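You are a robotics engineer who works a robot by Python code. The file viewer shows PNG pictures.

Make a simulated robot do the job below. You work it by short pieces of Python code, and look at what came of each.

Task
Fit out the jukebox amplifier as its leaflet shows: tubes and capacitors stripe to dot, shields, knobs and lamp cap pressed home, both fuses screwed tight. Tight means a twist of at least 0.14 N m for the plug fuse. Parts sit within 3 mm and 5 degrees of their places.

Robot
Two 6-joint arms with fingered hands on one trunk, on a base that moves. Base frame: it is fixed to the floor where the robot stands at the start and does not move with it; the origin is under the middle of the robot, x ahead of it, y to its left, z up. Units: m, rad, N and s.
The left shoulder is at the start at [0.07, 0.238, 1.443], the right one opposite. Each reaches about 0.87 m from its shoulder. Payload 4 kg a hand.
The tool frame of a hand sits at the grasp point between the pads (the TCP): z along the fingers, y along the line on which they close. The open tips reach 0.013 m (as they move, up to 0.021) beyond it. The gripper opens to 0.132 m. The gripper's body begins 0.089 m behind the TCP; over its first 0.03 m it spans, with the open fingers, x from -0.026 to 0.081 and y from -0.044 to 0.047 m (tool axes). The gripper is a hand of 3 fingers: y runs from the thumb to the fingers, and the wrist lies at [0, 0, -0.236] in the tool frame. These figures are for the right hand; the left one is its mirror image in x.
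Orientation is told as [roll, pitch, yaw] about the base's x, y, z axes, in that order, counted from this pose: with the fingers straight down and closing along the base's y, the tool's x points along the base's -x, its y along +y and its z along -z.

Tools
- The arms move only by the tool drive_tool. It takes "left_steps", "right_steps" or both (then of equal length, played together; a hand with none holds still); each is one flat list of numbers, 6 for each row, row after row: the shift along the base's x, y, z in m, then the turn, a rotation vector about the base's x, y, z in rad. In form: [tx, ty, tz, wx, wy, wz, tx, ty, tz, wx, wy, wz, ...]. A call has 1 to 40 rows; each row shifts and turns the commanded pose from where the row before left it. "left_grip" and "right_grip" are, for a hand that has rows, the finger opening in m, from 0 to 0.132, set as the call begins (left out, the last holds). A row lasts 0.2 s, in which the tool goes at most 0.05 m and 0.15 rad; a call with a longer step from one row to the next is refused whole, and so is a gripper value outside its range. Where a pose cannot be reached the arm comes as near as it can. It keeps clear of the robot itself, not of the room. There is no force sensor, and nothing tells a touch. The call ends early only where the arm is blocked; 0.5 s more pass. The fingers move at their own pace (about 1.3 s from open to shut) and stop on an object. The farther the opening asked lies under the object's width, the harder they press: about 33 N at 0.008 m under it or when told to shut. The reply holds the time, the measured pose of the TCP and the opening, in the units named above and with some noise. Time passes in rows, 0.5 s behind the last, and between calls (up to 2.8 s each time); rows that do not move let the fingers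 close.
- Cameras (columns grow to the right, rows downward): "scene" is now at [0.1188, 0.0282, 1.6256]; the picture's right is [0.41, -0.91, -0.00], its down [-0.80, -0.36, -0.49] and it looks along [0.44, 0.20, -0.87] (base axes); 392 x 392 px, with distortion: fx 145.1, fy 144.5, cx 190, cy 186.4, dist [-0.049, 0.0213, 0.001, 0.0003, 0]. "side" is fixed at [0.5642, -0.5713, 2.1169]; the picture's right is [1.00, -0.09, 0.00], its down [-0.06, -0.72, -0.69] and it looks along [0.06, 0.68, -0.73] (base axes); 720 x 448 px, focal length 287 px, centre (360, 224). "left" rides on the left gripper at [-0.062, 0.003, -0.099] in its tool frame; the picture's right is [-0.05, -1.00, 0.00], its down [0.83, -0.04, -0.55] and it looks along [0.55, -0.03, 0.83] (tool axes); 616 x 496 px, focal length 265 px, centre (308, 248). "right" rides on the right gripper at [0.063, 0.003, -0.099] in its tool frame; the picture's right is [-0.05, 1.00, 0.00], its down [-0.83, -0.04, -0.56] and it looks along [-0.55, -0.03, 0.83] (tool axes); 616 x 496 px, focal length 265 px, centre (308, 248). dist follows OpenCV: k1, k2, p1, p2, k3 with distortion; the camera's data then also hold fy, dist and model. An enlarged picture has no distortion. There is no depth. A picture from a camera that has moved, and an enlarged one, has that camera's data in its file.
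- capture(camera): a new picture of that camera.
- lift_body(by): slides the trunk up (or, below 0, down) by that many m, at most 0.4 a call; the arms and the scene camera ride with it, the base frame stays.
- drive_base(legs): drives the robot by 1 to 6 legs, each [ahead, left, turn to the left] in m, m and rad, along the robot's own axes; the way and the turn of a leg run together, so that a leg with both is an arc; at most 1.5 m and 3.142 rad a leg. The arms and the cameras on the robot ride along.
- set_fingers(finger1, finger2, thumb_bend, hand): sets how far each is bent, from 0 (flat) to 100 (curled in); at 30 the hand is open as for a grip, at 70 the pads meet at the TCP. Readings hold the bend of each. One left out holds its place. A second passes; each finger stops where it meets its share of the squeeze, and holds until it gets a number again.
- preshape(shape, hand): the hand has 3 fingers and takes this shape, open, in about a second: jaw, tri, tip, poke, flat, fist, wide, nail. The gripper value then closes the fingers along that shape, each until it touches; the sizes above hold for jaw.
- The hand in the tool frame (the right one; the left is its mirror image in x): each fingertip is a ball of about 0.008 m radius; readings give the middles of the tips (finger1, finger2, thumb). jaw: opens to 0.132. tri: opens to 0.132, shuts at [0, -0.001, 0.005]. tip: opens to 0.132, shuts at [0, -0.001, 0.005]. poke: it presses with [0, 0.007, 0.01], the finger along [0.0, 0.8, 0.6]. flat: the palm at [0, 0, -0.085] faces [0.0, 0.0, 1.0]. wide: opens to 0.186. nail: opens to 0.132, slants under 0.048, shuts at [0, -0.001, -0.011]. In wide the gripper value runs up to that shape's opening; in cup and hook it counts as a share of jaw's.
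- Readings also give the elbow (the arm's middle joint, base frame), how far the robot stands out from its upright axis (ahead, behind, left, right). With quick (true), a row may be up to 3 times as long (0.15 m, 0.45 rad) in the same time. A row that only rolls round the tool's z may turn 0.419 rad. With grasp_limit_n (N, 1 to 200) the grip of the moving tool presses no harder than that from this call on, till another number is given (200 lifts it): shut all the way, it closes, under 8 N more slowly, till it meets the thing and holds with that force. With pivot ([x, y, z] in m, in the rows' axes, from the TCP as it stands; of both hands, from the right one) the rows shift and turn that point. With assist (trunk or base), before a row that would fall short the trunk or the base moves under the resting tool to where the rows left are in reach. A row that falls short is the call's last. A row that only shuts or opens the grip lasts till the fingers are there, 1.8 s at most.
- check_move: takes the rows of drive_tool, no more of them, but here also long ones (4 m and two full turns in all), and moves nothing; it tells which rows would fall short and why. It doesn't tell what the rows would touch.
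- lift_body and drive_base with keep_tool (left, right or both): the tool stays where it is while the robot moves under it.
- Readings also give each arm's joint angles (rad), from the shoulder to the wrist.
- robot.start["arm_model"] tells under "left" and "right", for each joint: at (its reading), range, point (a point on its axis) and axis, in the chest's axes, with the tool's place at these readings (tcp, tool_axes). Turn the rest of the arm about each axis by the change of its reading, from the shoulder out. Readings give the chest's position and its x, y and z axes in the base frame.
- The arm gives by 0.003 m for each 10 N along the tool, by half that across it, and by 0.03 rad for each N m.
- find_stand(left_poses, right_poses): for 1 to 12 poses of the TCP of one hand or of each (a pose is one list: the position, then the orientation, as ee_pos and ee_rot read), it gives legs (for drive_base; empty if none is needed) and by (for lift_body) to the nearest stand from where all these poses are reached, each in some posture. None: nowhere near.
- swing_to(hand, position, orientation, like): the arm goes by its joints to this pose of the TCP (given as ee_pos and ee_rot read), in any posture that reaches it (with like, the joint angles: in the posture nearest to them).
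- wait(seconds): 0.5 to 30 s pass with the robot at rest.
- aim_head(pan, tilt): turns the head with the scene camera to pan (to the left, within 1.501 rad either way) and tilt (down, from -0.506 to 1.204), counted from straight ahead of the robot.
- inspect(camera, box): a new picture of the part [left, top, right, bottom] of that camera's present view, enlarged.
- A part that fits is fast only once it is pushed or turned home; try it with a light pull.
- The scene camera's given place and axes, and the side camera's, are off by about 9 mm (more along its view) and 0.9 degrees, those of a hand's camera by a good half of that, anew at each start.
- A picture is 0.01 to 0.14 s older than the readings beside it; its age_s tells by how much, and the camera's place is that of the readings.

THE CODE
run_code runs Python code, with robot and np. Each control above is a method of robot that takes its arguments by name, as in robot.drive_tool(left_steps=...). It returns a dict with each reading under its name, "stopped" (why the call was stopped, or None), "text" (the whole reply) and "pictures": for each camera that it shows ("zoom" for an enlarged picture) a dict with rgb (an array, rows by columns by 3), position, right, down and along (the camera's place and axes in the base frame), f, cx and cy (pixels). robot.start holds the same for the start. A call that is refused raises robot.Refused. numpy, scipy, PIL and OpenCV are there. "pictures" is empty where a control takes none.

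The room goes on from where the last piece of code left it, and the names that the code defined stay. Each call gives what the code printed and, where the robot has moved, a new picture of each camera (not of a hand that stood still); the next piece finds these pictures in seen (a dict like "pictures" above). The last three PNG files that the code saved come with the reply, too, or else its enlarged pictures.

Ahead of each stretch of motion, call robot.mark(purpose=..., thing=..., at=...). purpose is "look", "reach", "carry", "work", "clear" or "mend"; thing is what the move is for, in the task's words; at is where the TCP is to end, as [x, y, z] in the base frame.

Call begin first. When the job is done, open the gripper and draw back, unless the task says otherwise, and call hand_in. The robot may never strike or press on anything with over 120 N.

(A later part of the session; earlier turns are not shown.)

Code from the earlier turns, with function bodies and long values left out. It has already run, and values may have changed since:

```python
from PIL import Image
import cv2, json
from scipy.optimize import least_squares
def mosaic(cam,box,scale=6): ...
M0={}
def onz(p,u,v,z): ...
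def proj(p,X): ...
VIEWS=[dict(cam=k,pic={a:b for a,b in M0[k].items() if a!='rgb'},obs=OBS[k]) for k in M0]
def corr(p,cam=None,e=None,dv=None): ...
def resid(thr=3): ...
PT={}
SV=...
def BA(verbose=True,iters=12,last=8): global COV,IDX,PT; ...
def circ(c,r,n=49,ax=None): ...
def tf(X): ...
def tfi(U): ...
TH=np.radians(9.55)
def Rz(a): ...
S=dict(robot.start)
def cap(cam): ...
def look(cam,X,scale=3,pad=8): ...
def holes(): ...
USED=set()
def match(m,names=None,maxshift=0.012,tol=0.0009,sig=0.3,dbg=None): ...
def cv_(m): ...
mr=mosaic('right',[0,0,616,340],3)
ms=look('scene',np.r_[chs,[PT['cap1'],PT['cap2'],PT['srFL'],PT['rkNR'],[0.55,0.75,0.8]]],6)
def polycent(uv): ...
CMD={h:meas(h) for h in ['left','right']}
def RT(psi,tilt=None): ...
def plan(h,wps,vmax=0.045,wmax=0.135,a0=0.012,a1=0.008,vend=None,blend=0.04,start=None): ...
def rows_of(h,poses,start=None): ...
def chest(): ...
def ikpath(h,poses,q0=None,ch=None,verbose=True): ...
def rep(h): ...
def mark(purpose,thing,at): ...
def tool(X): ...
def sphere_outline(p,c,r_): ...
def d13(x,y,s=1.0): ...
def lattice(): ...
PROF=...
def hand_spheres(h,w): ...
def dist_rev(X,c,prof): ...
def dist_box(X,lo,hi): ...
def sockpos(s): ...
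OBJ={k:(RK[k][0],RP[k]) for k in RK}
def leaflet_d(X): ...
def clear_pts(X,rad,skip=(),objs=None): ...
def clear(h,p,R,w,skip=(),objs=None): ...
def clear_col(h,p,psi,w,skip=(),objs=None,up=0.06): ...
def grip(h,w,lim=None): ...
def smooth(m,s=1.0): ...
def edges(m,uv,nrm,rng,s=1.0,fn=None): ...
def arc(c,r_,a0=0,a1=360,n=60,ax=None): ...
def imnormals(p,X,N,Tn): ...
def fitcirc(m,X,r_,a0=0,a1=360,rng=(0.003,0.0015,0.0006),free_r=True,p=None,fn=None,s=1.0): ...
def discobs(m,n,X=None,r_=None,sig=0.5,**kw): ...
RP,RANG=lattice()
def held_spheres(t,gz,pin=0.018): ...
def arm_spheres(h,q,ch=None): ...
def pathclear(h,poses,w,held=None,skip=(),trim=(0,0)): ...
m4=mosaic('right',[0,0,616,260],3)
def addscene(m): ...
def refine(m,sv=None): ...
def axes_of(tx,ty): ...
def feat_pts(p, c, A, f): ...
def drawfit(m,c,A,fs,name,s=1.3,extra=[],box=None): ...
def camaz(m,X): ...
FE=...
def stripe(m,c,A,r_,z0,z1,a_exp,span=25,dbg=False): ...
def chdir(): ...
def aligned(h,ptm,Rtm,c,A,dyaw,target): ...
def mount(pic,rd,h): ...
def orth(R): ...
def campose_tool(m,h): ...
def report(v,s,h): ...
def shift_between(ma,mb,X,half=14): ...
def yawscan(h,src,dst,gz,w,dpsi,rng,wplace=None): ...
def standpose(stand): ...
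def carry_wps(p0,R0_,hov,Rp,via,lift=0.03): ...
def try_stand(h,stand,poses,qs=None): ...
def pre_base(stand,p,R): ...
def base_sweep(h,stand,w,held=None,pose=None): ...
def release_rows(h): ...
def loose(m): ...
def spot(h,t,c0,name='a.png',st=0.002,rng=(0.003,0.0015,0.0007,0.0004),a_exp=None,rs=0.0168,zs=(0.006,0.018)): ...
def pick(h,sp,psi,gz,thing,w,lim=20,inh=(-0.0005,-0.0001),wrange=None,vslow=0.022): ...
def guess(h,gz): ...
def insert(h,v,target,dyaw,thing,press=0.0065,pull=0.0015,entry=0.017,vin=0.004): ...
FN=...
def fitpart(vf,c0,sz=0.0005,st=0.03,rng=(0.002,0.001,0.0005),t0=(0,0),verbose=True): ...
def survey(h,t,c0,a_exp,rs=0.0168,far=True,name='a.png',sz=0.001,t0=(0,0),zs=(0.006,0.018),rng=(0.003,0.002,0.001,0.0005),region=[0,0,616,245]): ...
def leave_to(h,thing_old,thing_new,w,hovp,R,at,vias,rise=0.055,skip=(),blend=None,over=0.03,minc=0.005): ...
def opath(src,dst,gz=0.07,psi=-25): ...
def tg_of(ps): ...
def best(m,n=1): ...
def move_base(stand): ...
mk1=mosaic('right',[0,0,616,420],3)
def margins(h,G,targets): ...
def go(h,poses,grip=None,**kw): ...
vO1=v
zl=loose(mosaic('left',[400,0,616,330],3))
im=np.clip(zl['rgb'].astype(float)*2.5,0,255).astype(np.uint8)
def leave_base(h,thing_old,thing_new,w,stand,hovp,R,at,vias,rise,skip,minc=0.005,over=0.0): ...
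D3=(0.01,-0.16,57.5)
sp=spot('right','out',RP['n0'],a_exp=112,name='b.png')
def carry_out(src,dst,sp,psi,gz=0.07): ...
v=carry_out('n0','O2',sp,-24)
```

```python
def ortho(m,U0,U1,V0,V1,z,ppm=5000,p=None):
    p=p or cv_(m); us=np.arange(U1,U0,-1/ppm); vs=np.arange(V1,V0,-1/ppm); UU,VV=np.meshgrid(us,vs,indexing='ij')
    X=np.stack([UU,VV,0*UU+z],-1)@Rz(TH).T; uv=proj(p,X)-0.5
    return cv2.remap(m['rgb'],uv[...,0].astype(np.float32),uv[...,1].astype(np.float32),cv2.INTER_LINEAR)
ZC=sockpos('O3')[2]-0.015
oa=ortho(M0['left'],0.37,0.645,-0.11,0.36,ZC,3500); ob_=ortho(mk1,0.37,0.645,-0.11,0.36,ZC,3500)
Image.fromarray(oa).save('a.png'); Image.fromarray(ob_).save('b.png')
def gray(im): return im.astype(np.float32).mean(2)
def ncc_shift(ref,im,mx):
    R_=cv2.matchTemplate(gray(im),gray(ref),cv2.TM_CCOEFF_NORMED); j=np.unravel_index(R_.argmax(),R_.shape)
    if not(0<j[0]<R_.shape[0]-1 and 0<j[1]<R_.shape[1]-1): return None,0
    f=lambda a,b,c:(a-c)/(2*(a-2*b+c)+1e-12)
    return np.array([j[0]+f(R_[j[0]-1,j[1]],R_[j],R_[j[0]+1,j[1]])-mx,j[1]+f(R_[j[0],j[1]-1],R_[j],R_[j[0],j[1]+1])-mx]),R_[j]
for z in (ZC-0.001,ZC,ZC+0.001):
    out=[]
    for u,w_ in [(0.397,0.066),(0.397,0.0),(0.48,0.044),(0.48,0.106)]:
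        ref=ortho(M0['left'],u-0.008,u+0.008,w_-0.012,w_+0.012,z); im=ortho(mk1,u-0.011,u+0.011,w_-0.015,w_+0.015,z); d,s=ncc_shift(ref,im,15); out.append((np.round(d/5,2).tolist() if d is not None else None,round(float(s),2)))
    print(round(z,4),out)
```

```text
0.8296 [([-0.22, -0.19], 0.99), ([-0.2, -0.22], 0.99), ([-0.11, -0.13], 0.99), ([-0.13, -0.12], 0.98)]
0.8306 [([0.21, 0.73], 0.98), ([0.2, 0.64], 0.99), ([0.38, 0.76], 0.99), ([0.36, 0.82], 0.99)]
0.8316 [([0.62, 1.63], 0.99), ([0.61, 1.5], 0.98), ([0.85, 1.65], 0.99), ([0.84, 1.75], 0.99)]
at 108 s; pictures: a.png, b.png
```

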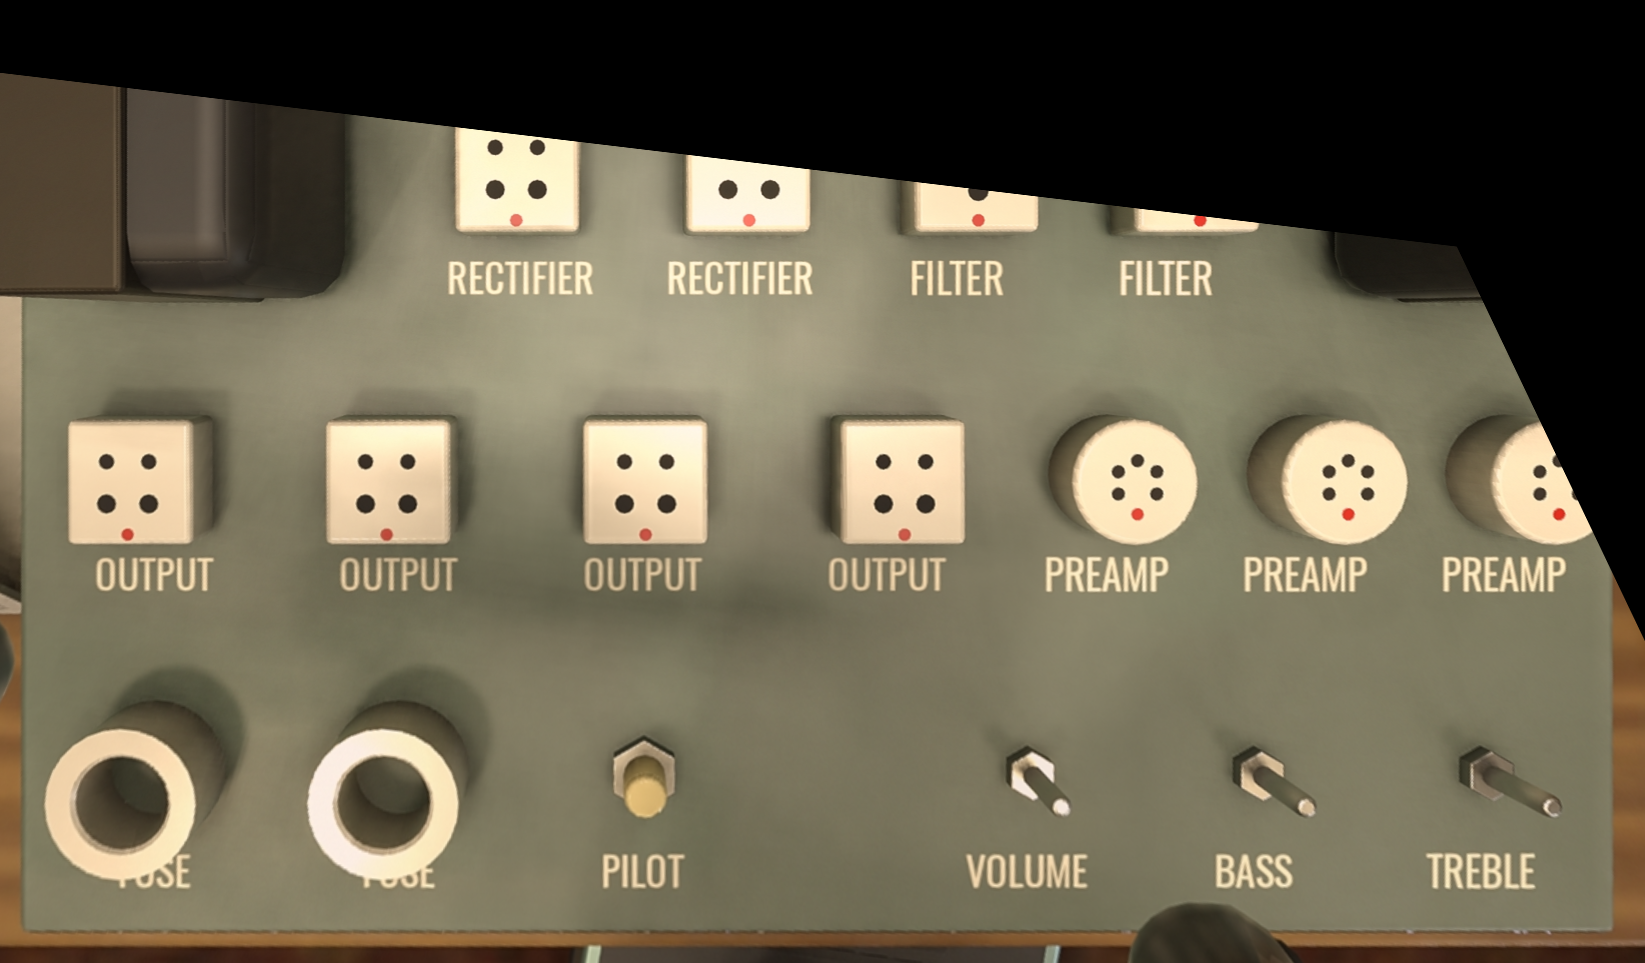

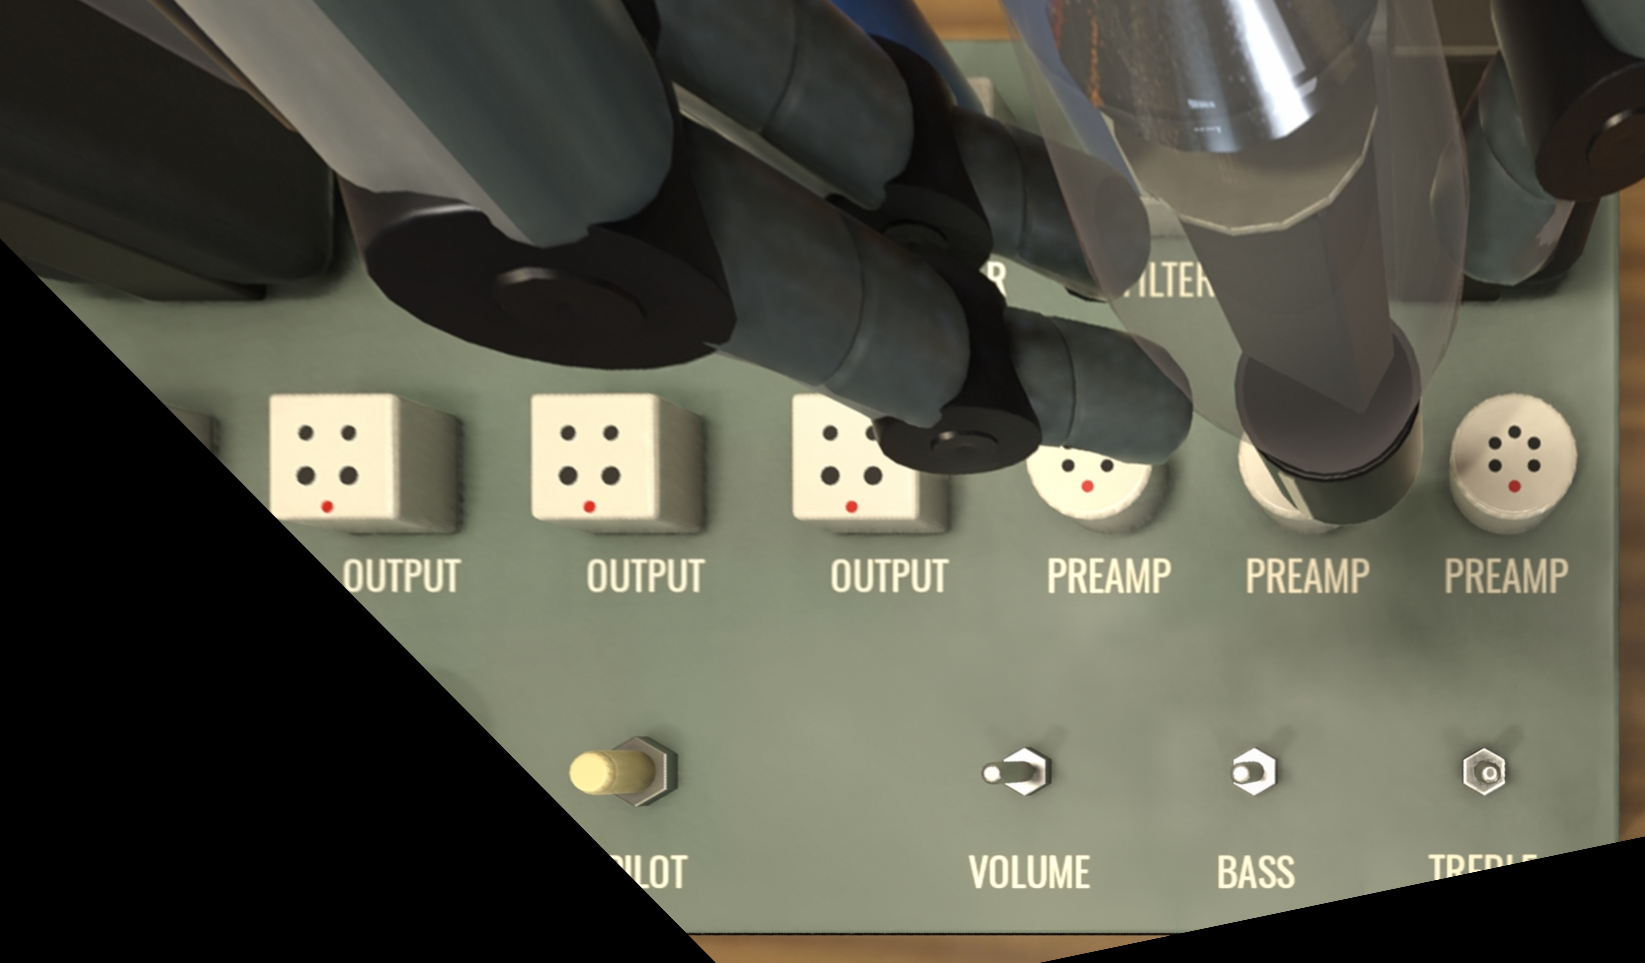

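```python
ZL=sockpos('O3')[2]-0.0158
words=[(448,593,278),(667,812,278),(910,1003,278),(1119,1212,278),(95,213,575),(339,457,575),(583,701,575),(828,946,575),(1045,1168,575),(1243,1366,575),(1442,1566,575),(602,684,871),(966,1087,871),(1215,1293,871),(1426,1535,871)]
LAB={}
for i,(x0,x1,y) in enumerate(words):
    for j,x in enumerate((x0*0.75+x1*0.25,x0*0.25+x1*0.75)):
        u,w_=0.645-y/3500,0.36-x/3500; hw=round((x1-x0)/4/3500+0.0012,4); hw=round(hw*5000)/5000
        n='L%d%s'%(i,'ab'[j]); PT[n]=tfi([u,w_,ZL])
        LAB[n]=dict(hw=hw,ref=ortho(M0['left'],u-0.0062+1e-6,u+0.0062,w_-hw+1e-6,w_+hw,ZL))
        M0['left']['view']['obs'][n]=(*proj(cv_(M0['left']),PT[n]),0.2)
def labels(m,mx=0.004,thr=0.85,sig=0.3,p=None):
    p=p or cv_(m); H,W=m['rgb'].shape[:2]; obs={}; k=int(round(mx*5000))
    for n,L in LAB.items():
        if n not in PT: continue
        X=PT[n]; dep=(X-p['position'])@p['along']; uv=proj(p,X)
        if dep<0.03 or not(10<uv[0]<W-10 and 10<uv[1]<H-10): continue
        u,w_,z=tf(X); im=ortho(m,u-0.0062-k/5000+1e-6,u+0.0062+k/5000,w_-L['hw']-k/5000+1e-6,w_+L['hw']+k/5000,z,p=p)
        ref=L['ref']; sm=5000/(m['f']/dep)*0.6
        if sm>0.8: ref=cv2.GaussianBlur(ref,(0,0),sm)
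        d,s=ncc_shift(ref,im,k)
        if d is not None and s>thr: obs[n]=(*proj(p,tfi([u-d[0]/5000,w_-d[1]/5000,z])),sig)
    return obs
def refine(m,sv=None,verbose=True):
    v=m['view']; sv=SV[m['cam']]*2 if sv is None else sv
    for it in range(3):
        ns=[n for n in v['obs'] if n in PT]
        if not ns: v['dv']=np.zeros(6); print('  NO landmarks',m['cam']); return
        X=np.array([PT[n] for n in ns]); ob=np.array([v['obs'][n] for n in ns])
        s=least_squares(lambda e: np.r_[((proj(corr(v['pic'],v['cam'],dv=e*1e-3),X)-ob[:,:2])/ob[:,2:]).ravel(),e*1e-3/sv],np.zeros(6),loss='soft_l1',f_scale=2)
        r_=np.linalg.norm(s.fun[:-6].reshape(-1,2),axis=1); bad=[n for n,x in zip(ns,r_) if x>max(2.5,0.6*r_.max())]
        v['dv']=s.x*1e-3
        if not bad: break
        for n in bad: v['obs'].pop(n)
    if verbose: print('  refine',m['cam'],len(ns),'dv',np.round(s.x,2),'rms %.2f'%np.sqrt(np.mean(s.fun[:-6]**2)))
def locate(m,keep=True):
    loose(m); m['view']['obs']=labels(m); 
    o=match(m,maxshift=0.005) if len(holes()) else {}
    m['view']['obs'].update(o); refine(m,verbose=False)
    m['view']['obs'].update(labels(m,mx=0.001)); refine(m)
    if keep and len(m['view']['obs'])>=4: VIEWS.append(m['view'])
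    return m
for m in (mk1,M0['scene'],M0['side'],mr,ms,m4,vO1['m']):
    o=labels(m,mx=0.001); m['view']['obs'].update(o); print(m['cam'],len(o),end='; ')
VIEWS[:]=[w_ for w_ in VIEWS if w_ is not v['m']['view']]
BA(last=0,iters=5); print([n for n in LAB if n not in PT]); resid(3)
def topsearch(m,t,c,fs,span=0.005):
    p=cv_(m); best=(-1,None); sm=smooth(m,1.5); top=PROF[t][-1][1]; ups=[f for f in fs if f[2]>0.4*top]
    for dx in np.arange(-span,span+1e-6,0.00025):
        for dy in np.arange(-span,span+1e-6,0.00025):
            A=axes_of(-dy/top,dx/top); s=0
            for f in ups:
                P,N,Tn=feat_pts(p,c,A,f); a=proj(p,P+0.00015*N)-0.5; b=proj(p,P-0.00015*N)-0.5; q=np.r_[a,b].astype(np.float32)
                I=cv2.remap(sm,q[None,:,0],q[None,:,1],cv2.INTER_LINEAR)[0]; n=len(P); fn=FN.get(f[-1]) if isinstance(f[-1],str) else None
                g=np.linalg.norm(I[:n]-I[n:],axis=1) if fn is None else np.maximum(fn(I[:n])-fn(I[n:]),0)
                s+=np.sqrt(np.minimum(g,40)).mean()*(f[1]/0.01)**0.5
            if s>best[0]: best=(s,(-dy/top,dx/top))
    return best[1]
def survey(h,t,inh,a_exp,rs=0.0168,far=True,name='a.png',sz=0.001,zs=(0.006,0.018),region=[0,0,616,245],seat=None):
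    mm=locate(mosaic(h,region,3)); pt,Rt=campose_tool(mm,h)
    c0=pt+Rt@np.array([-0.0003*(1 if h=='right' else -1),0,inh]) if seat is None else seat
    r_=max(q[0] for q in PROF[t]); top=PROF[t][-1][1]
    hh=look(h,np.r_[circ(c0,r_,9),circ(c0+[0,0,top],PROF[t][-1][0]+0.002,9)],6,8); hh['view']=mm['view']
    c0,_=fitpart([(hh,FE[t]['hand'][:1],1)],c0,sz=0.0001,st=0.001,rng=(0.003,0.0015,0.0006),verbose=False)
    t0=topsearch(hh,t,c0,FE[t]['hand'])
    vf=[(hh,FE[t]['hand'],1)]; out=dict(m=mm,h=hh,pt=pt,Rt=Rt)
    if far:
        ss=locate(look('scene',[c0],6),keep=False); dd=look('side',[c0],6); dd['view']=M0['side']['view']; out.update(s=ss,d=dd)
        for k in (far if far is not True else 'sd'):
            if k=='d' or len(ss['view']['obs'])>3: vf.append((out[k],FE[t]['far'],2))
    c,A=fitpart(vf,c0,sz=sz,t0=t0,rng=(0.001,0.0008,0.0005)); out.update(c=c,A=A)
    if a_exp is not None:
        out['stripe']=stripe(hh,c,A,rs,*zs,a_exp); out['stripe_s']=stripe(out['s'],c,A,rs,*zs,a_exp) if far else (0,0); print('stripe hand',*out['stripe'],'scene',*out['stripe_s'])
    ims=[drawfit(hh,c,A,FE[t]['hand'],None,min(1.0,720/hh['rgb'].shape[0]))]
    if far:
        for k in 'sd':
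            uv=proj(cv_(out[k]),c+[0,0,min(0.03,top/2)]); ims.append(drawfit(out[k],c,A,FE[t]['far'],None,4,box=[uv[0]-60,uv[1]-90,uv[0]+60,uv[1]+90]))
    Hh=max(i.shape[0] for i in ims); Image.fromarray(np.hstack([np.pad(i,((0,Hh-i.shape[0]),(0,0),(0,0))) for i in ims])).save(name)
    return out
v=survey('right','out',0.0707,189.5); report(v,sockpos('O2'),'right')
```

```text
right 17; scene 27; side 25; right 20; scene 30; right 8; right 8; scene err mm [4.93 3.11 4.91] deg [ 0.88 -0.56 -0.58] sd [0.57 1.27 1.96] [0.04 0.04 0.04]
side err mm [1.15 0.17 4.81] deg [-0.01 -0.16 -0.1 ] sd [1.38 1.85 1.8 ] [0.04 0.05 0.05]
left err mm [-0.4   1.56 -3.1 ] deg [ 0.85 -0.19  0.09] sd [0.63 1.32 1.93] [0.1  0.09 0.09]
right err mm [ 0.44 -3.34  0.33] deg [ 0.07 -0.24  0.3 ] sd [0.37 1.27 1.86] [0.05 0.04 0.04]
0 scene 101 rms/sig 0.29 max 2.02 dv [0.11 0.27 0.08] [-0.2  0.7 -0.1]
1 side 102 rms/sig 0.22 max 1.13 dv [0. 0. 0.] [-0. -0. -0.]
2 left 74 rms/sig 0.12 max 0.52 dv [-0.01  0.04 -0.05] [ 1.3 -0.3  0.1]
3 right 9 rms/sig 0.14 max 0.33 dv [-0.06  0.29  0.02] [-2.4  0.1 -0.3]
4 right 67 rms/sig 0.24 max 1.95 dv [-0.51  0.08  0.48] [ 0.8  0.8 -1.5]
5 scene 89 rms/sig 0.26 max 0.89 dv [ 0.17 -0.03 -0.09] [-0.2 -0.2 -0.2]
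6 right 8 rms/sig 0.35 max 0.75 dv [ 0.45 -0.82 -0.09] [1.4 1.  0.1]
7 right 5 rms/sig 0.50 max 1.17 dv [-0.52  0.43  0.51] [ 0.5 -0.9  0.4]
8 right 33 rms/sig 0.21 max 1.06 dv [-0.99  0.18 -0.85] [-0.2  0.4 -0.5]
9 scene 35 rms/sig 0.17 max 0.37 dv [-0.02  0.02 -0.05] [ 0. -0.  0.]
10 right 22 rms/sig 0.21 max 1.01 dv [ 0.4  -0.63  0.08] [-0.1  0.9  0. ]
11 scene 31 rms/sig 0.19 max 0.54 dv [-0.13  0.06 -0.32] [-0.3  0.1  0. ]
12 right 21 rms/sig 0.90 max 5.67 dv [ 0.07  0.8  -0.01] [ 0.5 -0.2  0.5]
13 scene 32 rms/sig 0.16 max 0.41 dv [ 0.03 -0.    0.  ] [-0.1 -0.   0.1]
14 right 21 rms/sig 0.07 max 0.13 dv [0.47 0.7  0.04] [-0.7  0.6 -0.4]
15 scene 31 rms/sig 0.16 max 0.37 dv [ 0.01  0.04 -0.04] [-0.1  0.   0.1]
16 right 25 rms/sig 0.15 max 0.51 dv [-0.79 -0.   -0.75] [ 0.  -1.3  2.1]
17 scene 39 rms/sig 0.16 max 0.52 dv [ 0.05 -0.08  0.22] [ 0.2 -0.1 -0.1]
18 right 18 rms/sig 0.20 max 0.65 dv [-0.39 -0.1   0.91] [-0.4 -0.6 -1.6]
19 scene 38 rms/sig 0.14 max 0.34 dv [-0.   -0.05  0.09] [ 0.1 -0.   0.1]
20 right 20 rms/sig 0.11 max 0.41 dv [ 0.16 -0.42  0.12] [-0.2  0.7 -0.1]
21 scene 39 rms/sig 0.14 max 0.33 dv [-0.01 -0.04  0.05] [ 0.1 -0.1 -0. ]
22 right 20 rms/sig 0.33 max 1.52 dv [ 0.19 -0.41  0.09] [-0.3  0.6 -0.2]
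23 scene 39 rms/sig 0.14 max 0.33 dv [-0.02 -0.04  0.04] [ 0.1 -0.1 -0. ]
24 right 17 rms/sig 0.16 max 0.46 dv [ 0.7  -0.2  -0.18] [ 1.1 -0.1  0.2]
25 scene 41 rms/sig 0.17 max 0.39 dv [-0.06 -0.02 -0.08] [ 0.1 -0.2 -0.1]
26 right 20 rms/sig 0.83 max 3.99 dv [-0.34  0.96 -0.93] [-0.1 -2.3  0.5]
27 scene 32 rms/sig 0.18 max 0.42 dv [ 0.07 -0.08  0.44] [ 0.2 -0.1  0. ]
28 right 17 rms/sig 0.07 max 0.20 dv [-0.23 -0.07 -0.22] [ 0.1 -0.3  0.3]
29 scene 33 rms/sig 0.17 max 0.39 dv [-0.08  0.01 -0.24] [ 0.  -0.1 -0. ]
30 right 41 rms/sig 0.15 max 0.55 dv [1.1  0.06 0.01] [-0.5 -0.3 -1.8]
31 right 17 rms/sig 0.08 max 0.16 dv [ 0.14 -0.38  0.1 ] [0.3 0.2 1.8]
32 scene 12 rms/sig 0.20 max 0.41 dv [-0.03  0.03 -0.1 ] [-0.   0.   0.1]
33 right 18 rms/sig 0.14 max 0.38 dv [-0.09 -0.2   0.55] [ 0.3 -0.6  0.9]
34 scene 10 rms/sig 0.30 max 1.03 dv [-0.01 -0.   -0.05] [-0.   0.1  0. ]
35 right 8 rms/sig 0.14 max 0.40 dv [ 0.26 -0.35  0.11] [0.3 0.7 0.1]
36 scene 9 rms/sig 0.13 max 0.29 dv [-0.02  0.03 -0.02] [-0.1 -0.   0.1]
37 scene 11 rms/sig 0.18 max 0.45 dv [-0.01 -0.08  0.09] [ 0.3 -0.2 -0.1]
z socket 0.8456 +- 0.0022 pt sd [0.0004 0.0004 0.0022]
[]
12 right O3_nr [1125.    15.7] [ 0.2 -1.7]
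26 right F2_d [972.9 504.9] [-1.   1.3]
right matched 7 of 10 shift mm [-0.36  0.88]
  refine right 15 dv [ 0.14 -0.76  0.15  0.98  0.56  0.95] rms 0.17
scene matched 11 of 15 shift mm [0.21 0.38]
  refine scene 25 dv [ 0.26 -0.01  0.45  0.35 -0.2   0.05] rms 0.19
  fit mm:  ri/rng 0.00~0.06; ri/near -0.05~0.07; ri/far -0.01~0.06; sc/near 0.12~0.23; sc/sil -0.67~0.22; si/near -0.44~0.23; si/sil -0.64~0.16;
stripe hand 187.56 12.12 scene 189.69 11.88
base-socket [ 0.31  3.65 21.26] lean [-1.24  1.91] tool-cmd [-1.2   2.52  0.95] in hand [-1.83 -0.87 71.63]
at 108 s; pictures: a.png
```

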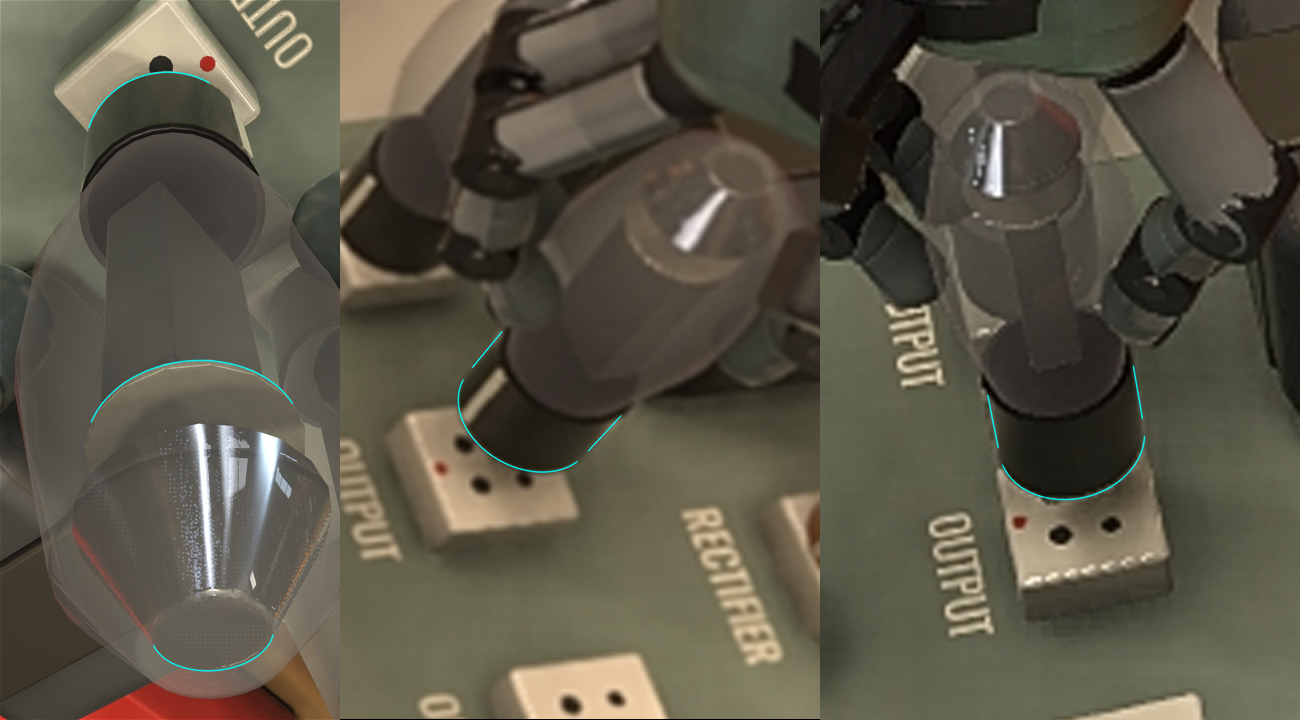

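```python
seat,Rs=insert('right',v,sockpos('O2'),0.4,'output tube',entry=0.019)
v=survey('right','out',0.0707,189.5,sz=0.003,seat=sockpos('O2')); report(v,sockpos('O2'),'right')
```

```text
rows 12 joint margins [1.81 0.34 0.74 2.83 0.47 1.51] ik err 0.0000 q end [ 0.67 -0.04  0.81  0.   -1.47 -1.5 ]
right U [0.5098 0.2428 0.9173] meas-cmd mm [ 0.1  0.2 -1.4] deg [-0.09 -0.18  0.11] w 0.0354 chest z 1.442 t 110.9
right matched 5 of 10 shift mm [ 0.36 -0.33]
  refine right 14 dv [-0.51  0.27  0.33  0.68  0.37  0.22] rms 0.20
scene matched 10 of 15 shift mm [-0.03 -0.  ]
  refine scene 25 dv [ 0.04  0.04 -0.11  0.06 -0.03 -0.01] rms 0.16
  fit mm:  ri/rng -0.00~0.03; ri/near -0.02~0.04; ri/far 0.00~0.05; sc/near -0.14~0.15; sc/sil -0.35~0.35; si/near 0.00~0.15; si/sil -0.23~0.15;
stripe hand 188.31 11.38 scene 190.31 12.62
base-socket [ 0.16  0.21 -0.26] lean [-0.   -0.05] tool-cmd [ 0.08  0.13 -1.63] in hand [-1.98 -0.65 71.75]
at 111 s; pictures: scene, right, side, a.png
```

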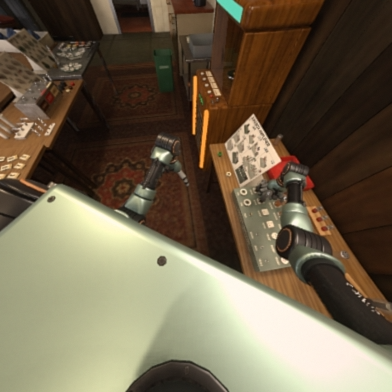

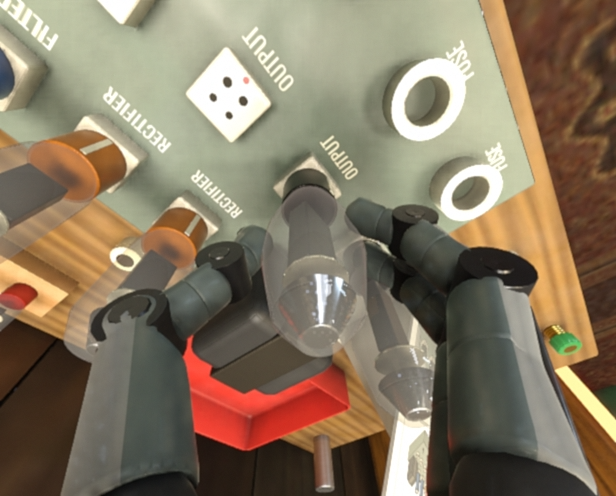

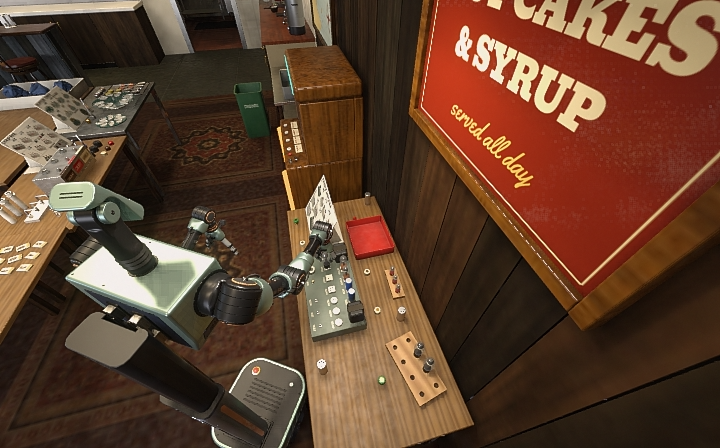

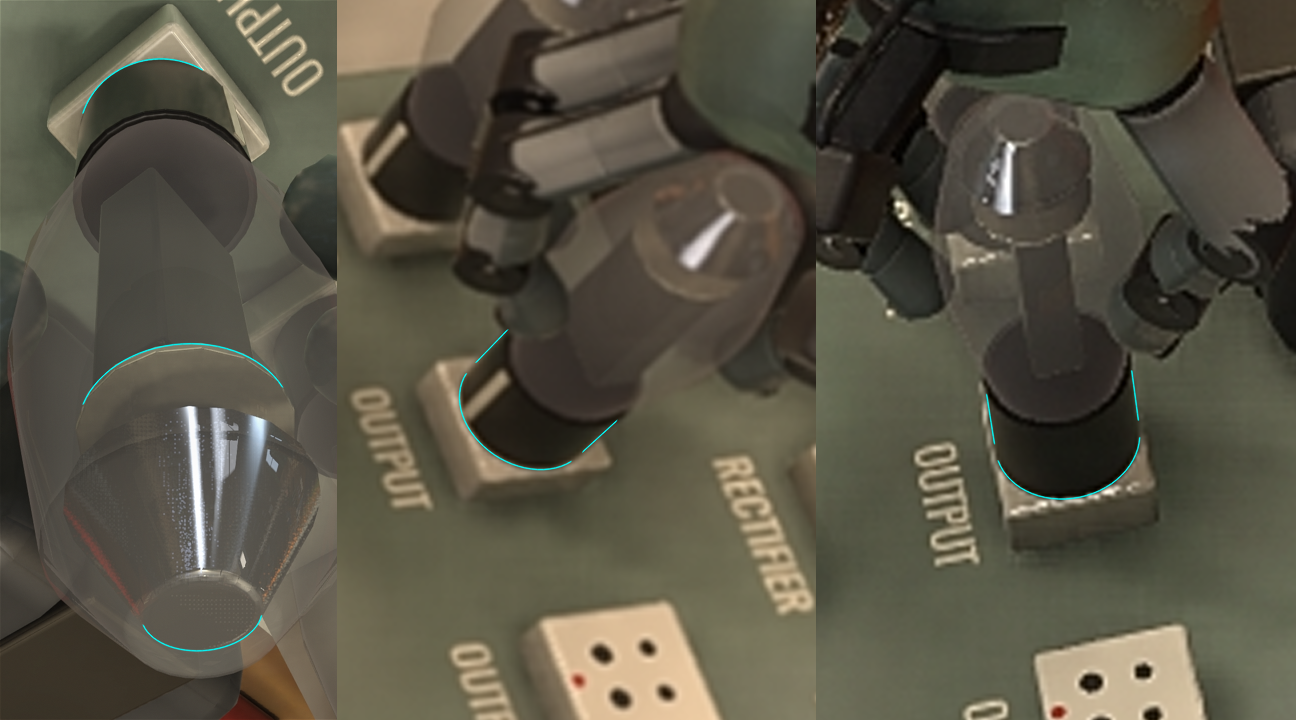

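```python
USED.add('O2'); OBJ['O2']=('out',sockpos('O2'))
def bestyaw(h,src,dst,gz,w,dpsi,rng):
    sc=[(min(clear_col(h,OBJ[src][1]+[0,0,gz],psi,w,[src])[0],clear_col(h,dst+[0,0,gz],psi+dpsi,w,[src])[0]),psi) for psi in rng]; print([(p,round(float(c),4)) for c,p in sc]); return max(sc)[1]
psi=bestyaw('right','f1',sockpos('O3'),0.07,0.059,78.4,range(-36,-20,3))
def pick(h,sp,psi,gz,thing,w,lim=20,inh=(-0.0005,-0.0001),wrange=None,vslow=0.022,bias=0.001):
    CMD[h]=(sp['pt'],sp['Rt']); R=RT(psi); sgn=1 if h=='right' else -1
    g=sp['c']+[0,0,gz]-R@np.array([inh[0]*sgn,inh[1],0]); mark('reach',thing,g)
    c,Rb=chest(); d=g-(c+Rb@np.array([0.07,-sgn*0.238,0])); d[2]=0; d*=bias/np.linalg.norm(d)
    dz=CMD[h][0][2]-g[2]
    go(h,plan(h,[(g+d+[0,0,dz*0.65],R),(g+d,R,vslow)],blend=0.01),grip=w)
    grip(h,0.0,lim); CMD[h]=(g,R)
    if wrange and not wrange[0]<S[h+'_gripper_width']<wrange[1]: raise RuntimeError('unexpected grip width')
    return g
E_=(0.08,-0.30,65)
leave_base('right','output tube','output tube',0.058,E_,RP['f1']+[0,0,0.148],RT(psi),RP['f1']+[0,0,0.07],[tfi([0.62,0.07,0.995])],0.078,['O2'])
sp=spot('right','out',RP['f1'],a_exp=112,name='b.png')
assert np.linalg.norm(sp['c']-RP['f1'])<0.003
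def carry_out(src,dst,sp,psi,gz=0.07):
    hs=held_spheres('out',gz); g=sp['c']+[0,0,gz]; hov=sockpos(dst)+[0,0,gz+0.022]; U0=tf(g); U1=tf(hov); PSI=psi+chdir()-np.degrees(RANG)+0.6
    w=lambda g:[(g+[0,0,0.032],RT(psi),0.015),(tfi([U0[0]-0.09,U0[1]+0.02,0.9]),None),(tfi([0.53,-0.17,0.948]),None),(tfi([0.502,-0.09,0.955]),None),(tfi([0.503,U1[1]-0.03,0.955]),None),(hov,RT(PSI))]
    bl=[0.005,0.05,0.05,0.05,0.02]
    o_=OBJ.pop(src); ps=plan('right',w(g),blend=bl,start=(g,RT(psi)))
    c1=min((clear_pts(hs[:,:3]@R.T+p,hs[:,3]) for p,R in ps[3:]),key=lambda t:t[0]); c2=min((clear('right',p,R,0.04) for p,R in ps),key=lambda t:t[0]); c3=clear_col('right',g,psi,0.06); print('clear',c1,c2,c3)
    mm,em,Q=ikpath('right',[(g,RT(psi))]+ps); print('min q1',min(q[1] for q in Q))
    if min(c1[0],c2[0])<0.007 or c3[0]<0.004 or mm.min()<0.03 or em>0.001: OBJ[src]=o_; raise RuntimeError('plan')
    g=pick('right',sp,psi,gz,'output tube',0.06,wrange=(0.032,0.046),inh=(-0.0003,0.0003))
    mark('carry','output tube',sockpos(dst)+[0,0,gz]); go('right',plan('right',w(g),blend=bl))
    v=survey('right','out',gz+0.0008,189.5); report(v,sockpos(dst),'right'); return v
v=carry_out('f1','O3',sp,psi)
```

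```text
[(-36, 0.0036), (-33, 0.0058), (-30, 0.008), (-27, 0.0103), (-24, 0.0106), (-21, 0.0084)]
pre-base [ 0.7471 -0.2356  0.9282]
  clearance hand 0.0170 O1 row 0 of 19
  clearance arm 0.0843 O1 row 0 of 19
  base sweep right 0.0309 f1
  base sweep left 0.3198 chassis
right U [0.5114 0.2422 0.9189] meas-cmd mm [ 1.6 -0.4  0.2] deg [ 0.   -0.25  0.11] w 0.0574 chest z 1.4428 t 112.2
tips [[0.0126, 0.0362, 0.0048], [-0.0126, 0.0373, 0.0053], [0.0001, -0.0386, 0.0041]] [53.0, 52.0, 53.0]
rows 19 joint margins [1.01 0.35 0.81 1.7  0.19 1.51] ik err 0.0000 q end [-0.14  1.05  1.11  1.16 -1.22 -0.44]
right U [ 0.7463 -0.2359  0.9268] meas-cmd mm [-0.8 -0.3 -1.4] deg [-0.49 -0.03  0.25] w 0.0575 chest z 1.441 t 117.0
stand [ 0.085 -0.302 65.106  1.442]
right U [ 0.8252 -0.2784  0.9284] meas-cmd mm [-0.5 -0.3 -0. ] deg [-0.12 -0.13  0.02] w 0.0575 chest z 1.4418 t 119.0
left U [0.0312 0.2221 1.0023] meas-cmd mm [ 0.4  0.1 -1. ] deg [ 0.17  0.24 -0.07] w 0.132 chest z 1.4418 t 119.0
  fit mm:  ri/rng -0.05~0.03; ri/near 0.04~0.05; ri/far 0.02~0.04;
part - expected [0.8  1.04 0.  ] lean [-0.05  0.  ] tool-cmd [-0.58 -0.63  0.74]
stripe (np.float64(111.0), np.float64(11.5))
clear (np.float64(0.017294919261176767), 'chassis') (np.float64(0.01459610644155673), 'f2') (np.float64(0.010605943783452757), 'f2')
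rows 22 joint margins [0.7  0.31 0.44 1.79 0.13 1.69] ik err 0.0000 q end [ 0.71 -0.09  0.81 -0.07 -1.52 -1.32]
min q1 -0.09444679837870186
rows 6 joint margins [1.03 1.23 0.72 1.73 0.78 2.36] ik err 0.0000 q end [ 0.11  0.83  0.75  0.94 -1.15 -0.65]
right U [ 0.8217 -0.2744  0.8498] meas-cmd mm [-2.3  0.3 -0.4] deg [-0.17 -0.11  0.18] w 0.0596 chest z 1.4429 t 120.6
right U [ 0.8217 -0.2746  0.8497] meas-cmd mm [-2.3  0.1 -0.5] deg [-0.17 -0.11  0.18] w 0.0364 chest z 1.4428 t 122.1
tips [[0.0116, 0.0244, 0.0042], [-0.0116, 0.0259, 0.0054], [-0.0004, -0.0265, 0.0035]] [60.0, 59.0, 59.0]
rows 21 joint margins [0.69 0.31 0.44 1.79 0.14 1.69] ik err 0.0000 q end [ 0.7  -0.09  0.82 -0.07 -1.52 -1.32]
right U [0.51   0.1772 0.9359] meas-cmd mm [ 0.2  1.3 -1.7] deg [-0.17  0.05 -0.21] w 0.0357 chest z 1.4428 t 127.5
right matched 6 of 10 shift mm [-0.5   0.24]
  refine right 19 dv [ 0.41  0.19 -0.87 -0.5   0.84  1.45] rms 0.19
scene matched 12 of 16 shift mm [0.09 0.46]
  refine scene 33 dv [ 0.17 -0.06  0.43  0.37 -0.    0.  ] rms 0.19
  fit mm:  ri/rng 0.00~0.06; ri/near 0.02~0.07; ri/far -0.01~0.02; sc/near -0.07~0.19; sc/sil -0.12~0.16; si/near -0.35~0.11; si/sil -0.57~0.28;
stripe hand 188.31 12.12 scene 191.0 12.5
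base-socket [ 0.76  2.04 20.65] lean [-0.74  2.27] tool-cmd [-0.03  2.31 -0.45] in hand [-0.44 -0.69 70.9 ]
at 128 s; pictures: scene, right, left, side, b.png, a.png
```

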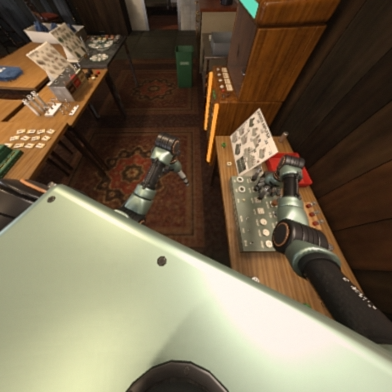

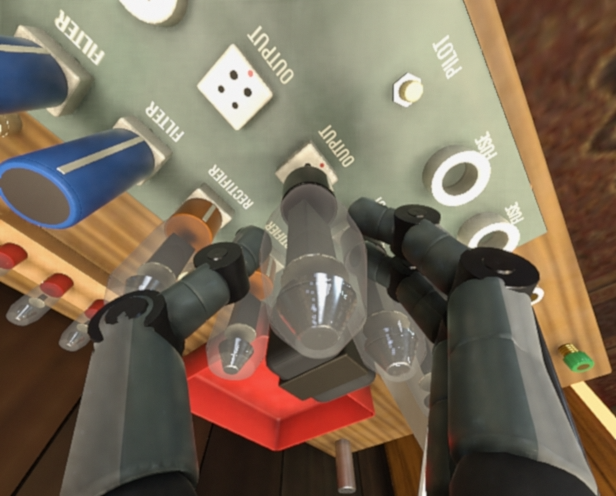

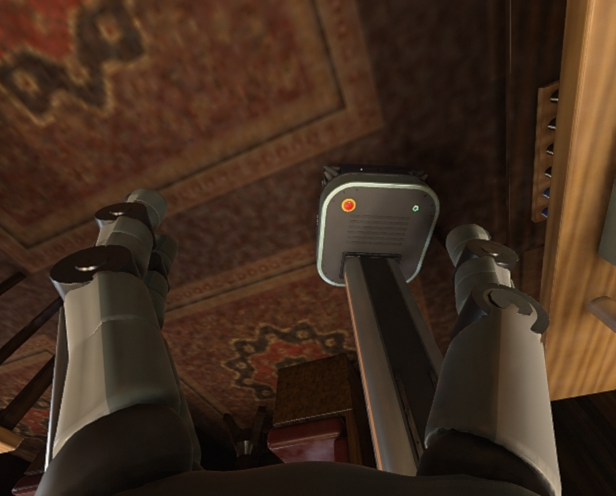

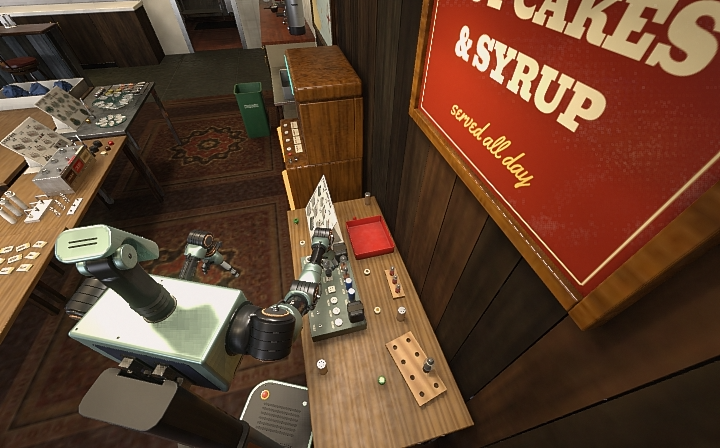

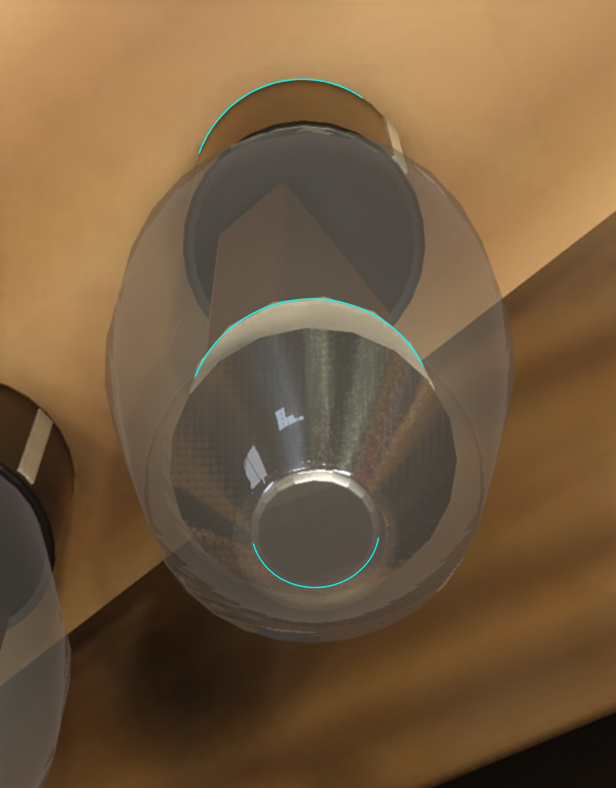

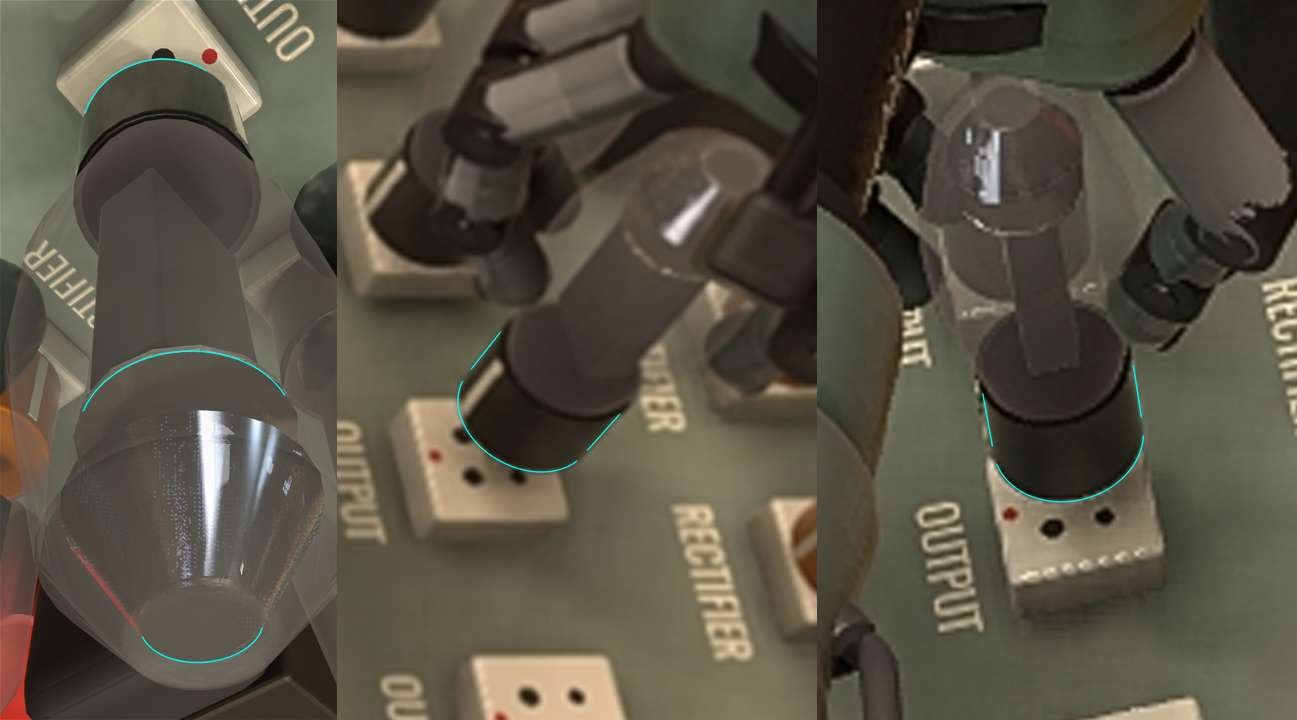

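```python
def seated(v,s,h,dz=0.0009):
    d=v['c']-s; ok=np.linalg.norm(d[:2])<0.0008 and abs(d[2])<dz and np.degrees(np.linalg.norm(v['A'][:2,2]))<0.9 and (v['pt']-CMD[h][0])[2]<-0.0008
    print('SEATED and holds' if ok else 'NOT SURE'); return ok
seat,Rs=insert('right',v,sockpos('O3'),0.0,'output tube',entry=0.019)
v=survey('right','out',0.0707,189.5,sz=0.003,seat=sockpos('O3'),name='c.png'); report(v,sockpos('O3'),'right')
if seated(v,sockpos('O3'),'right'):
    USED.add('O3'); OBJ['O3']=('out',sockpos('O3'))
    leave_to('right','output tube','output tube',0.058,RP['f2']+[0,0,0.14],RT(-24),RP['f2']+[0,0,0.07],[tfi([0.62,0.0,0.99]),tfi([0.78,-0.24,0.95])],rise=0.078,skip=['O3'],over=0.015)
    sp=spot('right','out',RP['f2'],a_exp=112,name='b.png')
    assert np.linalg.norm(sp['c']-RP['f2'])<0.003
    v=carry_out('f2','O4',sp,-24)
```

```text
rows 12 joint margins [1.81 0.31 0.74 2.8  0.49 1.67] ik err 0.0000 q end [ 0.67 -0.08  0.81 -0.03 -1.45 -1.33]
right U [0.511  0.1739 0.9155] meas-cmd mm [ 1.1  0.5 -2.5] deg [ 0.39 -0.36  0.04] w 0.0357 chest z 1.4418 t 130.4
right matched 5 of 10 shift mm [ 0.73 -1.32]
  refine right 17 dv [-0.92  1.41  0.35  1.69  0.71  0.19] rms 0.30
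scene matched 15 of 20 shift mm [0.1  0.56]
  refine scene 38 dv [ 0.29 -0.06  0.54  0.47 -0.06  0.07] rms 0.18
  fit mm:  ri/rng -0.00~0.02; ri/near -0.02~0.14; ri/far -0.02~0.05; sc/near -0.00~0.20; sc/sil -0.24~0.20; si/near 0.02~0.15; si/sil -0.18~0.07;
stripe hand 189.0 11.75 scene 190.69 12.88
base-socket [ 0.14  0.19 -0.23] lean [-0.01 -0.07] tool-cmd [ 0.49  0.82 -2.54] in hand [ 0.79 -0.69 70.07]
SEATED and holds
  clearance hand 0.0156 O2 row 0 of 21
  clearance arm 0.0612 wall row 20 of 21
right U [0.5091 0.1728 0.9169] meas-cmd mm [-0.8 -0.6 -1.1] deg [ 0.38 -0.28 -0.07] w 0.0577 chest z 1.4426 t 131.6
tips [[0.0119, 0.0359, 0.0053], [-0.0114, 0.037, 0.0047], [-0.0005, -0.0375, 0.0041]] [53.0, 52.0, 53.0]
rows 21 joint margins [0.76 0.32 0.83 1.43 0.17 1.67] ik err 0.0000 q end [-0.3   1.14  1.02  1.36 -1.09 -0.58]
right U [ 0.8365 -0.3452  0.9204] meas-cmd mm [-1.  -1.   0.2] deg [-0.12 -0.13  0.18] w 0.0579 chest z 1.4417 t 136.8
  fit mm:  ri/rng -0.04~0.02; ri/near 0.00~0.07; ri/far -0.05~0.04;
part - expected [-0.13  0.3  -0.03] lean [-0.06 -0.  ] tool-cmd [-0.21 -1.78  0.69]
stripe (np.float64(111.56), np.float64(12.12))
clear (np.float64(0.017293919602327956), 'chassis') (np.float64(0.016859893873559385), 'O3') (np.float64(0.06418879694244475), 'wall')
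rows 22 joint margins [0.41 0.35 0.43 1.53 0.13 1.64] ik err 0.0000 q end [ 0.43 -0.05  1.26 -0.05 -1.69 -1.37]
min q1 -0.052016288747666575
rows 5 joint margins [0.88 1.31 0.63 1.53 0.9  2.2 ] ik err 0.0000 q end [ 0.02  0.91  0.66  1.11 -1.08 -0.8 ]
right U [ 0.8398 -0.3437  0.8483] meas-cmd mm [ 1.8  0.3 -1.9] deg [ 0.17  0.11 -0.33] w 0.0601 chest z 1.4417 t 138.3
right U [ 0.8398 -0.3436  0.8483] meas-cmd mm [ 1.9  0.4 -1.9] deg [ 0.13  0.01 -0.33] w 0.0363 chest z 1.4417 t 140.2
tips [[0.012, 0.0256, 0.0047], [-0.0119, 0.0266, 0.0047], [0.0001, -0.0254, 0.0045]] [59.0, 59.0, 59.0]
rows 21 joint margins [0.41 0.35 0.43 1.52 0.13 1.64] ik err 0.0000 q end [ 0.43 -0.05  1.26 -0.05 -1.69 -1.37]
right U [0.5111 0.1076 0.936 ] meas-cmd mm [ 1.4  1.6 -1.6] deg [-0.1  -0.14 -0.33] w 0.0359 chest z 1.4422 t 145.5
right matched 9 of 15 shift mm [ 0.1  -0.81]
  refine right 19 dv [-0.11  0.6   0.66  0.67 -1.    0.24] rms 0.19
scene matched 13 of 17 shift mm [0.19 0.39]
  refine scene 35 dv [ 0.05 -0.01  0.21  0.45 -0.06  0.16] rms 0.22
  fit mm:  ri/rng 0.01~0.11; ri/near 0.02~0.07; ri/far -0.01~0.02; sc/near 0.00~0.17; sc/sil -0.26~0.24; si/near -0.21~0.33; si/sil -0.21~0.42;
stripe hand 188.81 11.62 scene 191.06 12.62
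base-socket [ 1.86  1.57 20.63] lean [-1.08  1.38] tool-cmd [ 1.53  0.98 -0.96] in hand [-0.6   0.33 70.41]
at 146 s; pictures: scene, right, side, c.png, b.png, a.png
```

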